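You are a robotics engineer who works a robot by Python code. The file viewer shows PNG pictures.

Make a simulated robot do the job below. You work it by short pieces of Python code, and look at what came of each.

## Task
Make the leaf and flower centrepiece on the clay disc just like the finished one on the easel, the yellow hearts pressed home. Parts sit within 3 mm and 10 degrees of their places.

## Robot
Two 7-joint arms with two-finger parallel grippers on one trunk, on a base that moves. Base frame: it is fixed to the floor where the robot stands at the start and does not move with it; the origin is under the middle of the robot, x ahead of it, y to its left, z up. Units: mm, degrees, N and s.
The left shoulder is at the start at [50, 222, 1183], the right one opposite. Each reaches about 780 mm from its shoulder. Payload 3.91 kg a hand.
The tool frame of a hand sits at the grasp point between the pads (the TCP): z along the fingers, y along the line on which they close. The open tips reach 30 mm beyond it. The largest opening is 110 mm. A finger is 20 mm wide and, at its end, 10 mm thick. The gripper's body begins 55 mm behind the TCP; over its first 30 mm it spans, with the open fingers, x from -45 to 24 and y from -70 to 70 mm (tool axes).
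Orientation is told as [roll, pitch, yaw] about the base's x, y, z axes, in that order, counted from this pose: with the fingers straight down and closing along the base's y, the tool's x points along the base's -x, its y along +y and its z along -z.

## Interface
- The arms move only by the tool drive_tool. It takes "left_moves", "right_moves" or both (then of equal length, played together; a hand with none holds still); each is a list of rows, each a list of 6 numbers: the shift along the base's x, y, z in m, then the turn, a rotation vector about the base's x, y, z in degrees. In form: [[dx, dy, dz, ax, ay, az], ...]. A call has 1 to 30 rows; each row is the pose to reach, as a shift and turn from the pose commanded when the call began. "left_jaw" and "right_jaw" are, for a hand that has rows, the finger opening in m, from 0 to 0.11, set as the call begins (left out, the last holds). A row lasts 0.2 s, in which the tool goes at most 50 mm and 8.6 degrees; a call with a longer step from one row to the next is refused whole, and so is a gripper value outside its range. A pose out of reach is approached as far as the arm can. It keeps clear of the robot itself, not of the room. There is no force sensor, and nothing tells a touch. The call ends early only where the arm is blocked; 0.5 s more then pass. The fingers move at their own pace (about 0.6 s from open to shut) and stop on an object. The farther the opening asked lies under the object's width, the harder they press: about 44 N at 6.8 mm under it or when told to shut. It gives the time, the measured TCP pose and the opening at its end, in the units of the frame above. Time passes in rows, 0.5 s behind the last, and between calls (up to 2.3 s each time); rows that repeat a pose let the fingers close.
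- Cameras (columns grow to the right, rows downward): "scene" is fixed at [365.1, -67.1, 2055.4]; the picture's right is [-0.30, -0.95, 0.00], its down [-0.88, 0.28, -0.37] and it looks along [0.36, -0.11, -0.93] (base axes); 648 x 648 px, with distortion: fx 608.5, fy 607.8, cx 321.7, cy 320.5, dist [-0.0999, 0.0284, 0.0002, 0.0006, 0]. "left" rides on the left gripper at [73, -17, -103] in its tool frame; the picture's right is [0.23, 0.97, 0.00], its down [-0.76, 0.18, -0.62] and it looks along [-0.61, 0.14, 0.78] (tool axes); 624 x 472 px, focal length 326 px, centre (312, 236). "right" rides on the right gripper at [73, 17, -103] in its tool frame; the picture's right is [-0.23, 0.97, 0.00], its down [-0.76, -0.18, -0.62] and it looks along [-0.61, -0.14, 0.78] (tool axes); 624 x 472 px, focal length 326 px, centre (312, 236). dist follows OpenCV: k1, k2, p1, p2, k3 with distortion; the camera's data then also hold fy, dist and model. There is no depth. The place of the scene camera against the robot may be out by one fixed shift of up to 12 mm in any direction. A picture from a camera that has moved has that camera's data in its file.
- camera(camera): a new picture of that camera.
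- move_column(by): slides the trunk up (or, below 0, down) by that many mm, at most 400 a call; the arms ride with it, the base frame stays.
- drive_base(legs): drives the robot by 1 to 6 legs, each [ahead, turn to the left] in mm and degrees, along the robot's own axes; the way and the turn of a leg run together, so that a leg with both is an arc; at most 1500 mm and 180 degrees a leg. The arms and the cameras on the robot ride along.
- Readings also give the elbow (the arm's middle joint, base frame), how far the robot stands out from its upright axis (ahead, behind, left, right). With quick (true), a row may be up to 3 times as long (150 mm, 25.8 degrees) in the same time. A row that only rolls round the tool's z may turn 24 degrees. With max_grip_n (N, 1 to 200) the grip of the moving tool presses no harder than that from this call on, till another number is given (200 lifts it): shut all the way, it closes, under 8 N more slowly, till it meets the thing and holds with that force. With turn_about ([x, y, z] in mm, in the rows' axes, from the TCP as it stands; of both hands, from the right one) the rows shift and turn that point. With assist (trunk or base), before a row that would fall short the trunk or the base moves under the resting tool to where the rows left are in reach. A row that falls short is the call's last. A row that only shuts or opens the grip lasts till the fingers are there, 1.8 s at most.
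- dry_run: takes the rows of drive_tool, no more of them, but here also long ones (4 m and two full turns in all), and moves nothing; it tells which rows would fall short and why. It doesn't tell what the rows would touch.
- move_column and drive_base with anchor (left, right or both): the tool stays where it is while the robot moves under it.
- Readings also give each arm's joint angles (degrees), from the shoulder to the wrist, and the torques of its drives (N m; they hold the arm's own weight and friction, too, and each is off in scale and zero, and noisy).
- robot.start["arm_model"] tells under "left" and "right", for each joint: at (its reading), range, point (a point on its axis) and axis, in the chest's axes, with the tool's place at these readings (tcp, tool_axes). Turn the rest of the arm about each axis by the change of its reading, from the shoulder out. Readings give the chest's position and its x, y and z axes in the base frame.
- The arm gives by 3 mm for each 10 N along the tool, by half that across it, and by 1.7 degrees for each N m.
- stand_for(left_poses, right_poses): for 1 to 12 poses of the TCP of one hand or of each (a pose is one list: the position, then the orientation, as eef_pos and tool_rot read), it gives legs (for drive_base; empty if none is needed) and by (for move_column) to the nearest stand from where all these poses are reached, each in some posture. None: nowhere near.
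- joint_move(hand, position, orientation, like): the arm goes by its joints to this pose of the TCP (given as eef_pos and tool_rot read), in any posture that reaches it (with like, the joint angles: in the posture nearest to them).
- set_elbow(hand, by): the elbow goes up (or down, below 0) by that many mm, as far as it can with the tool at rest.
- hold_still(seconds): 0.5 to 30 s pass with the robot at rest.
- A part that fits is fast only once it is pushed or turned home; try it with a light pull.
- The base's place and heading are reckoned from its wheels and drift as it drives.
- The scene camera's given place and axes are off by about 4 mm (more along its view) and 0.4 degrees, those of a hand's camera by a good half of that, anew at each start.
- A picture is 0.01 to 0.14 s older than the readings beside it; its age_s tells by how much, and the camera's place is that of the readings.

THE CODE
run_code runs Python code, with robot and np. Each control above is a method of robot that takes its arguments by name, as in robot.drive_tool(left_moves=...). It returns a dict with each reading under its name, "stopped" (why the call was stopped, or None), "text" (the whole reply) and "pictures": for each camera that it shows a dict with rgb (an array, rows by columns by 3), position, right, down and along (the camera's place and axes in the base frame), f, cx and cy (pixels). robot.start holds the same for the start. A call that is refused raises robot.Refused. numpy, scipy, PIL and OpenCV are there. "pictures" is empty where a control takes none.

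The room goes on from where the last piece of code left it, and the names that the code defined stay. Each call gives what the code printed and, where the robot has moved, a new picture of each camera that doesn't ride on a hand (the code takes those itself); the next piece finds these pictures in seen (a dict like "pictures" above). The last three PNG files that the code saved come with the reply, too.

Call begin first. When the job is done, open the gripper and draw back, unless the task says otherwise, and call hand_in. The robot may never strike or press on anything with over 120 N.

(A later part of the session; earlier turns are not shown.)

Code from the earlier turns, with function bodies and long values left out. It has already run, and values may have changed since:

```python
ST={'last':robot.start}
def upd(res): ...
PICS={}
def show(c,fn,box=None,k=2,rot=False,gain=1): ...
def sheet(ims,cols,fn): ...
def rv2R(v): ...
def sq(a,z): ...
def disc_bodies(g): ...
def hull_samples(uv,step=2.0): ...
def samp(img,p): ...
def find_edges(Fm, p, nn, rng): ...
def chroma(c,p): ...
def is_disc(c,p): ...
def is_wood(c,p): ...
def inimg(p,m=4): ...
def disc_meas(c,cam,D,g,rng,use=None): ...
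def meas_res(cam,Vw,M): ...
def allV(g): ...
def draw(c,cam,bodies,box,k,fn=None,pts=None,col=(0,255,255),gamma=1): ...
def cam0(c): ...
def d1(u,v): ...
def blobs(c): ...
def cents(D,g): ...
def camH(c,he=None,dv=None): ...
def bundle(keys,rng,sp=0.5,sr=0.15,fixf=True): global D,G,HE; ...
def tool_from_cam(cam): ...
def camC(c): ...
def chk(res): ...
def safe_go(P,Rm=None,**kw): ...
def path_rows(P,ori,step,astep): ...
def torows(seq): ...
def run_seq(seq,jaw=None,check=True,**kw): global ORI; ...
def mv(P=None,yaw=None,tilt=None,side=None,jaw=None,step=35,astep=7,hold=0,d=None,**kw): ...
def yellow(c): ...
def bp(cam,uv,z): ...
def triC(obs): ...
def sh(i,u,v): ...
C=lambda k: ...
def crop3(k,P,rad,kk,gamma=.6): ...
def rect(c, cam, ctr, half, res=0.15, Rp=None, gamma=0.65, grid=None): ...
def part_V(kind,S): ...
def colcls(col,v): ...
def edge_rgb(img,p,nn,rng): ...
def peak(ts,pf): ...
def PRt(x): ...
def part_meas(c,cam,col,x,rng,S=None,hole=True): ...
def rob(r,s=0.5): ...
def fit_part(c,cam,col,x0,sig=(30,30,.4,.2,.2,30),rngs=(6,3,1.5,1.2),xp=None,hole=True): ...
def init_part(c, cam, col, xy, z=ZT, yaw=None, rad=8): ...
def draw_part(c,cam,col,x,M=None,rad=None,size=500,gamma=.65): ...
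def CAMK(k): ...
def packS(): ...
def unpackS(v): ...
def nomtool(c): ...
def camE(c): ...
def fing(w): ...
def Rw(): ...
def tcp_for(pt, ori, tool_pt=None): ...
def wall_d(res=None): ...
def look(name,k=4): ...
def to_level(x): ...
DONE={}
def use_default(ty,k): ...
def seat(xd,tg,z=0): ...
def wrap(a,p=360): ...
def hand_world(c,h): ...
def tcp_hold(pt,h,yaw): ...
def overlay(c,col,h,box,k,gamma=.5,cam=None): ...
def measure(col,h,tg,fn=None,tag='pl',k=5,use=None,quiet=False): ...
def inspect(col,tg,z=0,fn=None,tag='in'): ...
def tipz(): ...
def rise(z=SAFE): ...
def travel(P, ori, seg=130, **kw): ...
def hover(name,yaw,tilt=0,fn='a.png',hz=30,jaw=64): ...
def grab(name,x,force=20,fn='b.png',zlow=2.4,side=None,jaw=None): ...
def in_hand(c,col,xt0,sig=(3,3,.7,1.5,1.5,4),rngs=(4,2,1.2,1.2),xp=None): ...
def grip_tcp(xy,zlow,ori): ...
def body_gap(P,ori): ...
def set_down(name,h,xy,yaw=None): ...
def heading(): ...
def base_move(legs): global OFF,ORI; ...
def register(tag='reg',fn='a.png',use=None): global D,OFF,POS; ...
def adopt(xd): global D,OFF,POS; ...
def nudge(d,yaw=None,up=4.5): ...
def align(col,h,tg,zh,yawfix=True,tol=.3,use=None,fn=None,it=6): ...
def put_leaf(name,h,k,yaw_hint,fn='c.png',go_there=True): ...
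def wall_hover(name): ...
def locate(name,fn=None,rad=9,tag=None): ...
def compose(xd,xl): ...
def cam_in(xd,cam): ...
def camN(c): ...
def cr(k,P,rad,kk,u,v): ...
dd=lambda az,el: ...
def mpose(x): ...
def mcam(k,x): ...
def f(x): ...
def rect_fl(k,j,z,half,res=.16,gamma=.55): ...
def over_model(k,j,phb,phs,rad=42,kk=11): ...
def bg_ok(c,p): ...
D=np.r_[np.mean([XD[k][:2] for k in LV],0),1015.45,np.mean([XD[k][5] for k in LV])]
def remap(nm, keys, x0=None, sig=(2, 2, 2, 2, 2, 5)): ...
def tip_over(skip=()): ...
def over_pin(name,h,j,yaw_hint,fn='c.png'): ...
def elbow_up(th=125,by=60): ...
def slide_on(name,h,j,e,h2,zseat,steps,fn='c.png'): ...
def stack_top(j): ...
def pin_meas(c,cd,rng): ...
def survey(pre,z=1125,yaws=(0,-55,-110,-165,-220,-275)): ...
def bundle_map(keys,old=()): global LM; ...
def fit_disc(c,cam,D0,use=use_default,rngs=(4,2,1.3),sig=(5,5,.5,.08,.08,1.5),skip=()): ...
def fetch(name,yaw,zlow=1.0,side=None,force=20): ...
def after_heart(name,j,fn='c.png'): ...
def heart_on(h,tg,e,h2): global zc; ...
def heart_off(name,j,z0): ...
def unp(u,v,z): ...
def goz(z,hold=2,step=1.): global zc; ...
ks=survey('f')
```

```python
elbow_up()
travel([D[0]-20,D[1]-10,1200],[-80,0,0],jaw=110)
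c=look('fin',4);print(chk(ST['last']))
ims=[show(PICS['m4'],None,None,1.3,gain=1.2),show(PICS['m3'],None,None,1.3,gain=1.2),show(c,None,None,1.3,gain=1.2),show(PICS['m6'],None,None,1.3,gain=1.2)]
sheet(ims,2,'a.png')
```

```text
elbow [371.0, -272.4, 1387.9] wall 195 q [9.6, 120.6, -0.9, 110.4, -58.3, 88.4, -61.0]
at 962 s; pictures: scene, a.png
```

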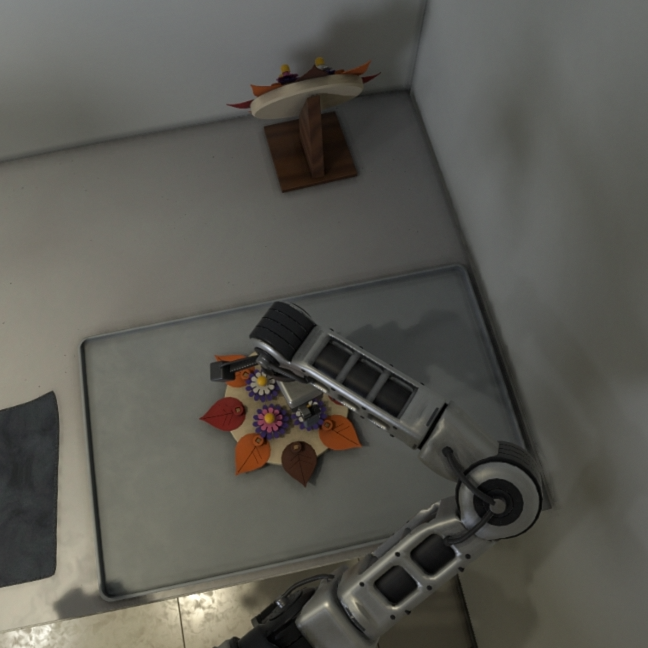

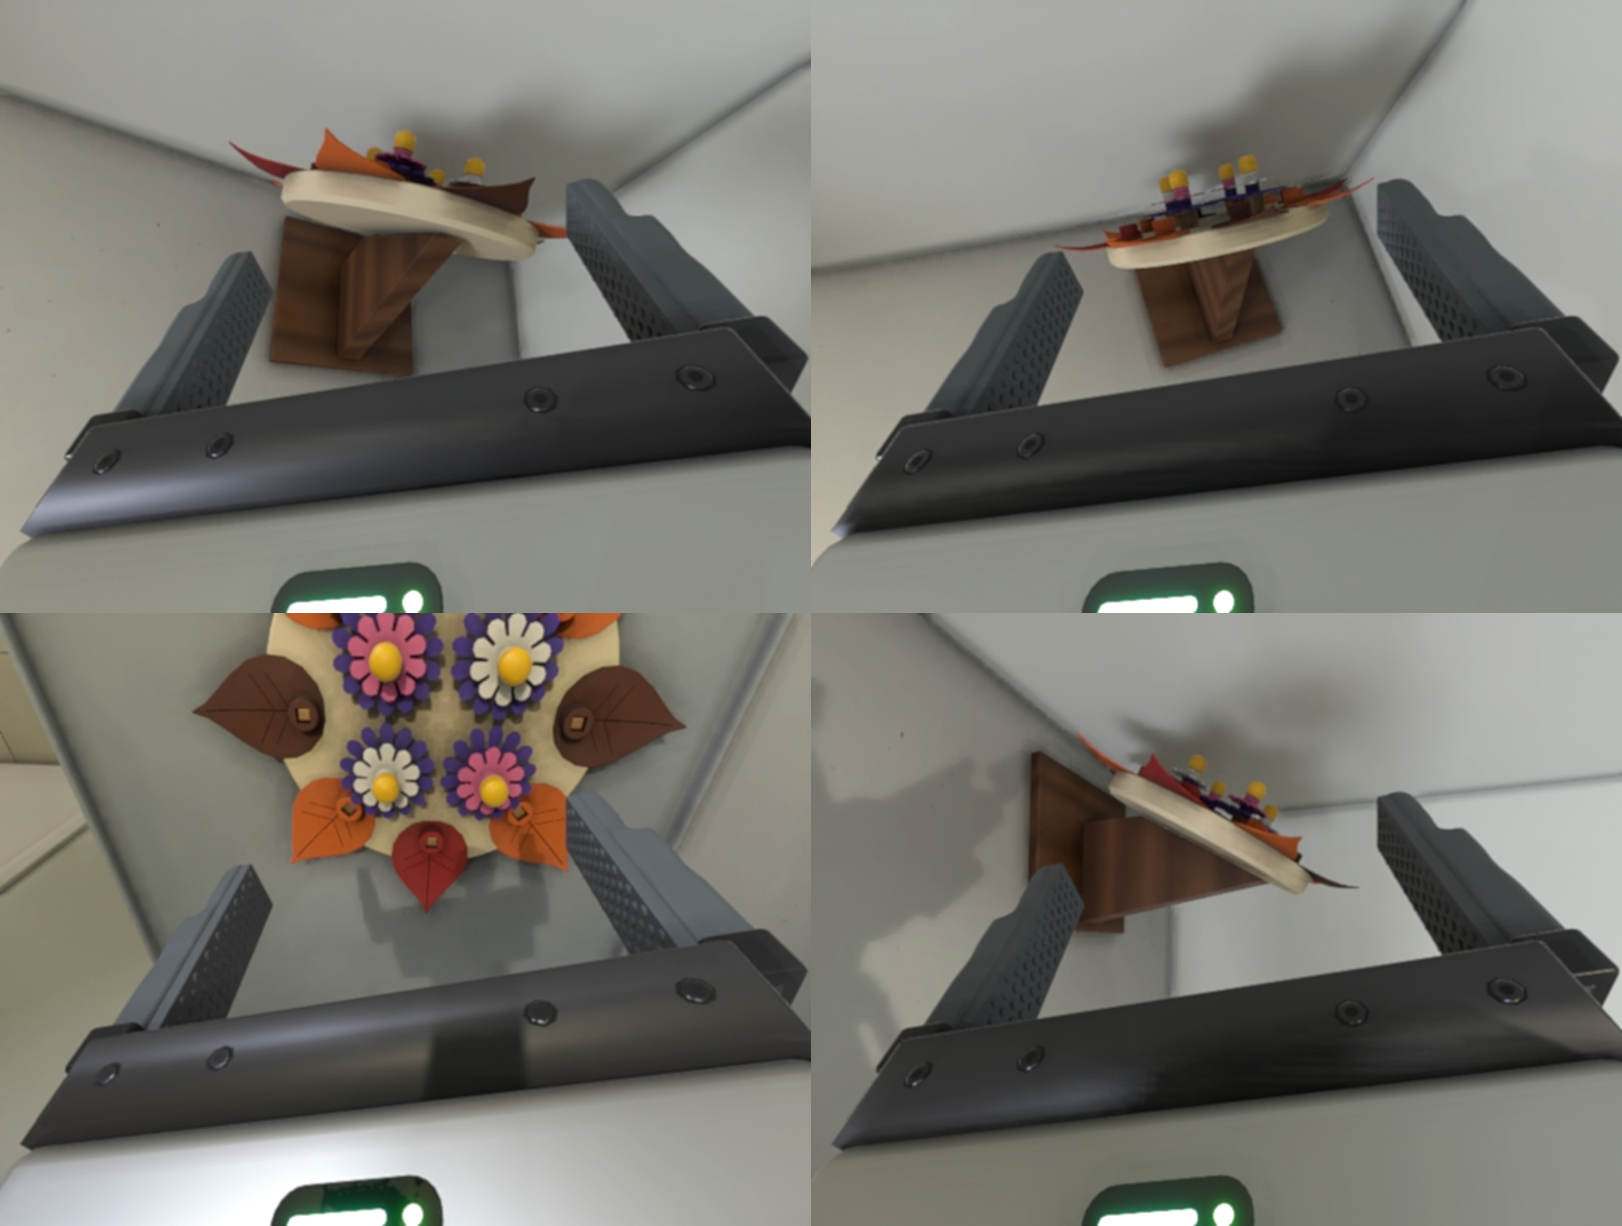

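```python
sheet([show(PICS[k],None,(62,0,562,330),1.1,gain=1.2) for k in ('c0','c2','c4','c7','c9','c12')],3,'a.png')
sheet([show(PICS['m3'],None,(180,100,440,230),3.2,gain=1.3),show(PICS['m4'],None,(170,85,450,225),3,gain=1.3),show(PICS['m6'],None,(190,80,440,230),3.2,gain=1.3),show(PICS['m5'],None,(170,85,450,235),3,gain=1.3)],2,'b.png')
```

```text
at 962 s; pictures: a.png, b.png
```

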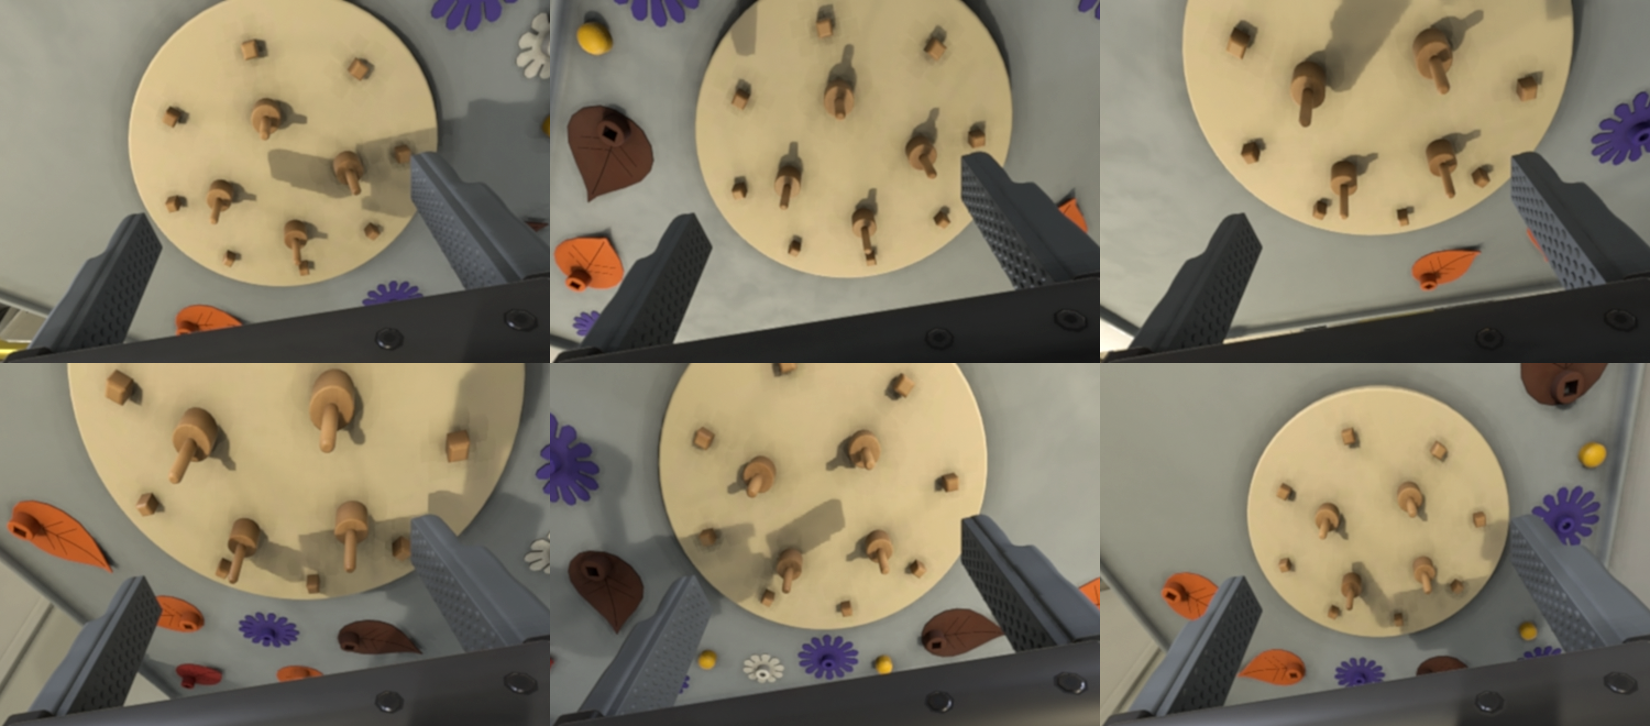

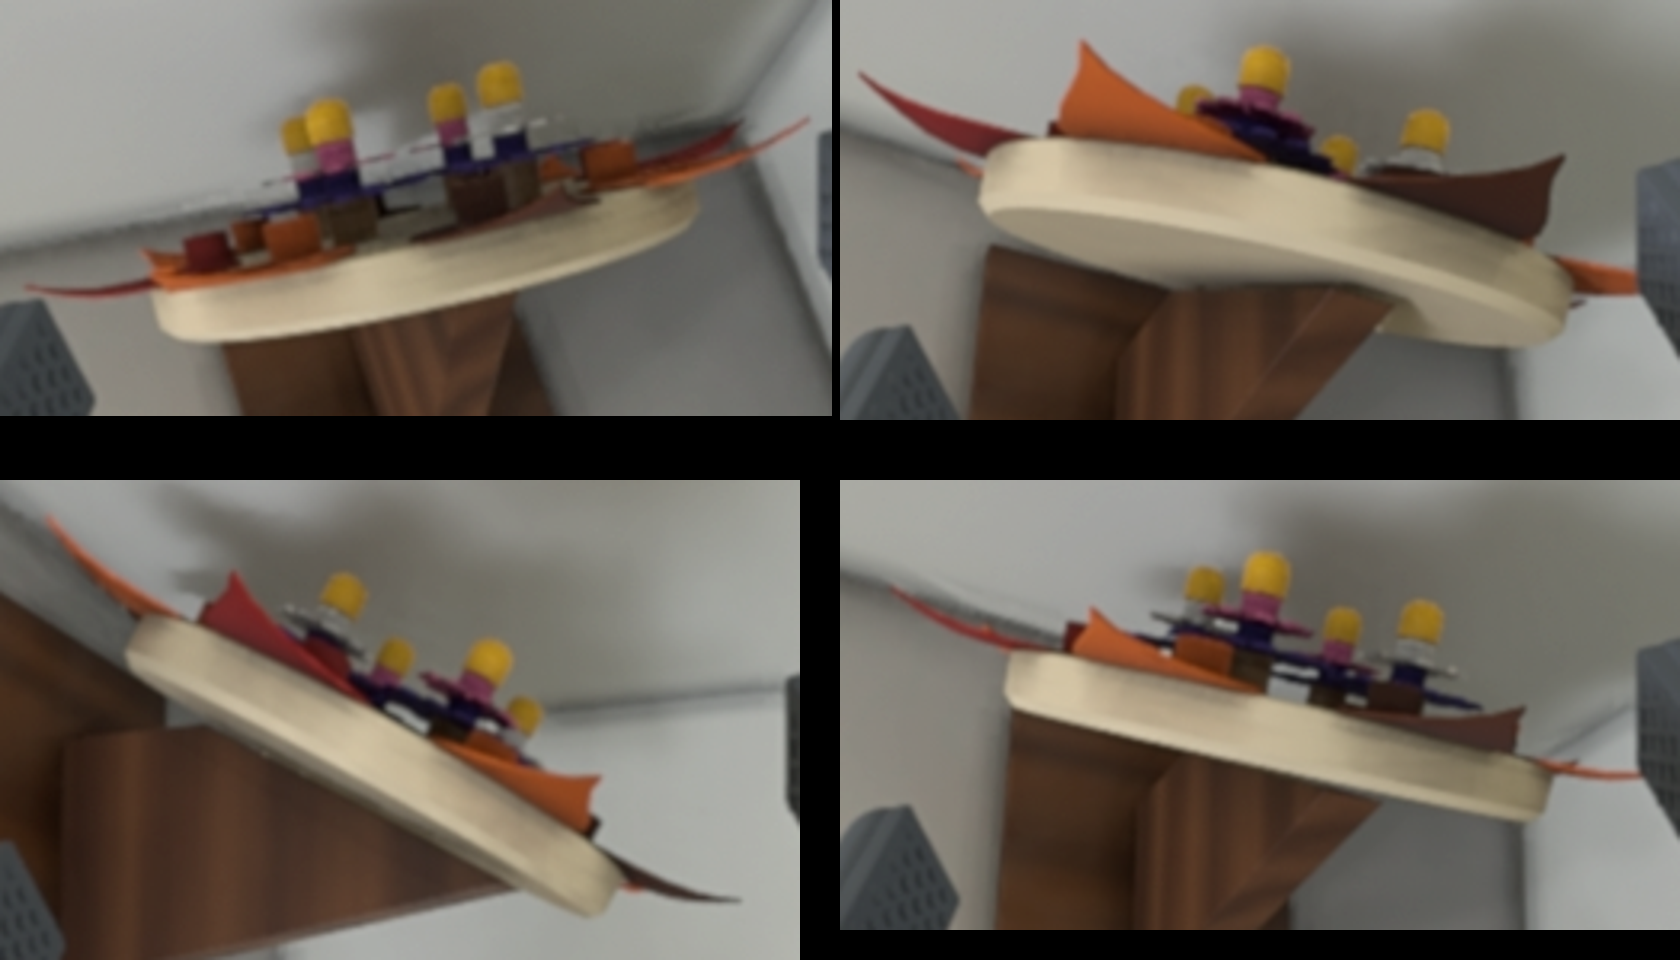

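```python
res=robot.set_elbow(hand='right',by=30.);upd(res);print(chk(res))
res=travel([500,-200,1215],[-100,0,0],seg=60,jaw=110);print(chk(ST['last']),ST['last']['right_eef_pos'],ST['last']['right_grip_width'])
s=robot.camera(camera='scene')['pictures']['scene'];show(s,'a.png',(180,290,400,510),4,gain=1.5)
```

```text
elbow [361.3, -257.6, 1417.0] wall 209 q [8.9, 127.4, -5.2, 110.4, -53.4, 82.6, -65.2]
elbow [227.4, -286.7, 1379.9] wall 165 q [50.5, 135.9, -38.3, 121.0, -55.5, 92.8, -59.4] [500.4, -201.6, 1214.4] 109.8
at 965 s; pictures: scene, a.png
```

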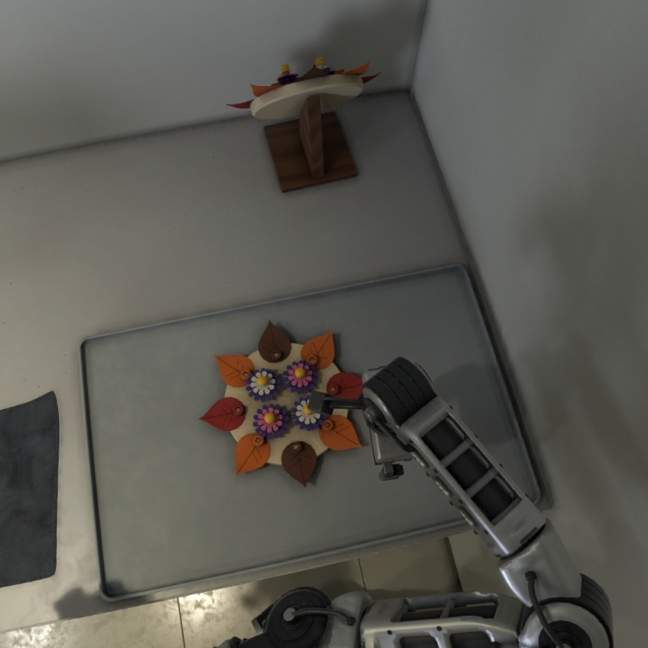

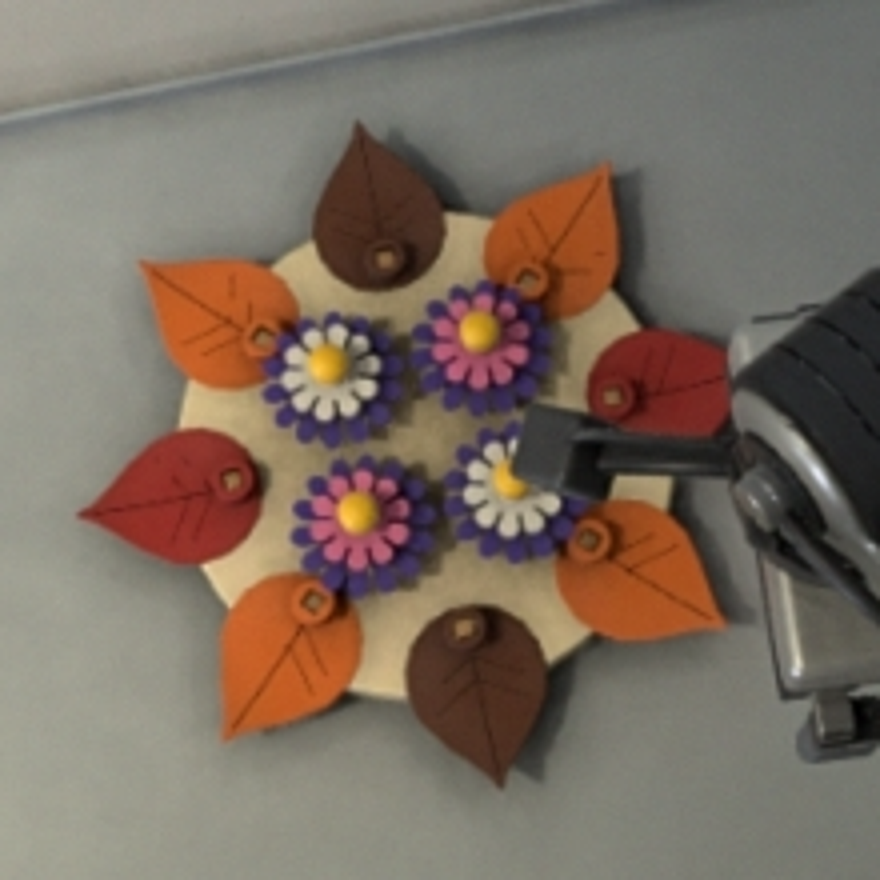

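Request:
hand_in()

```text
Handed in.
```

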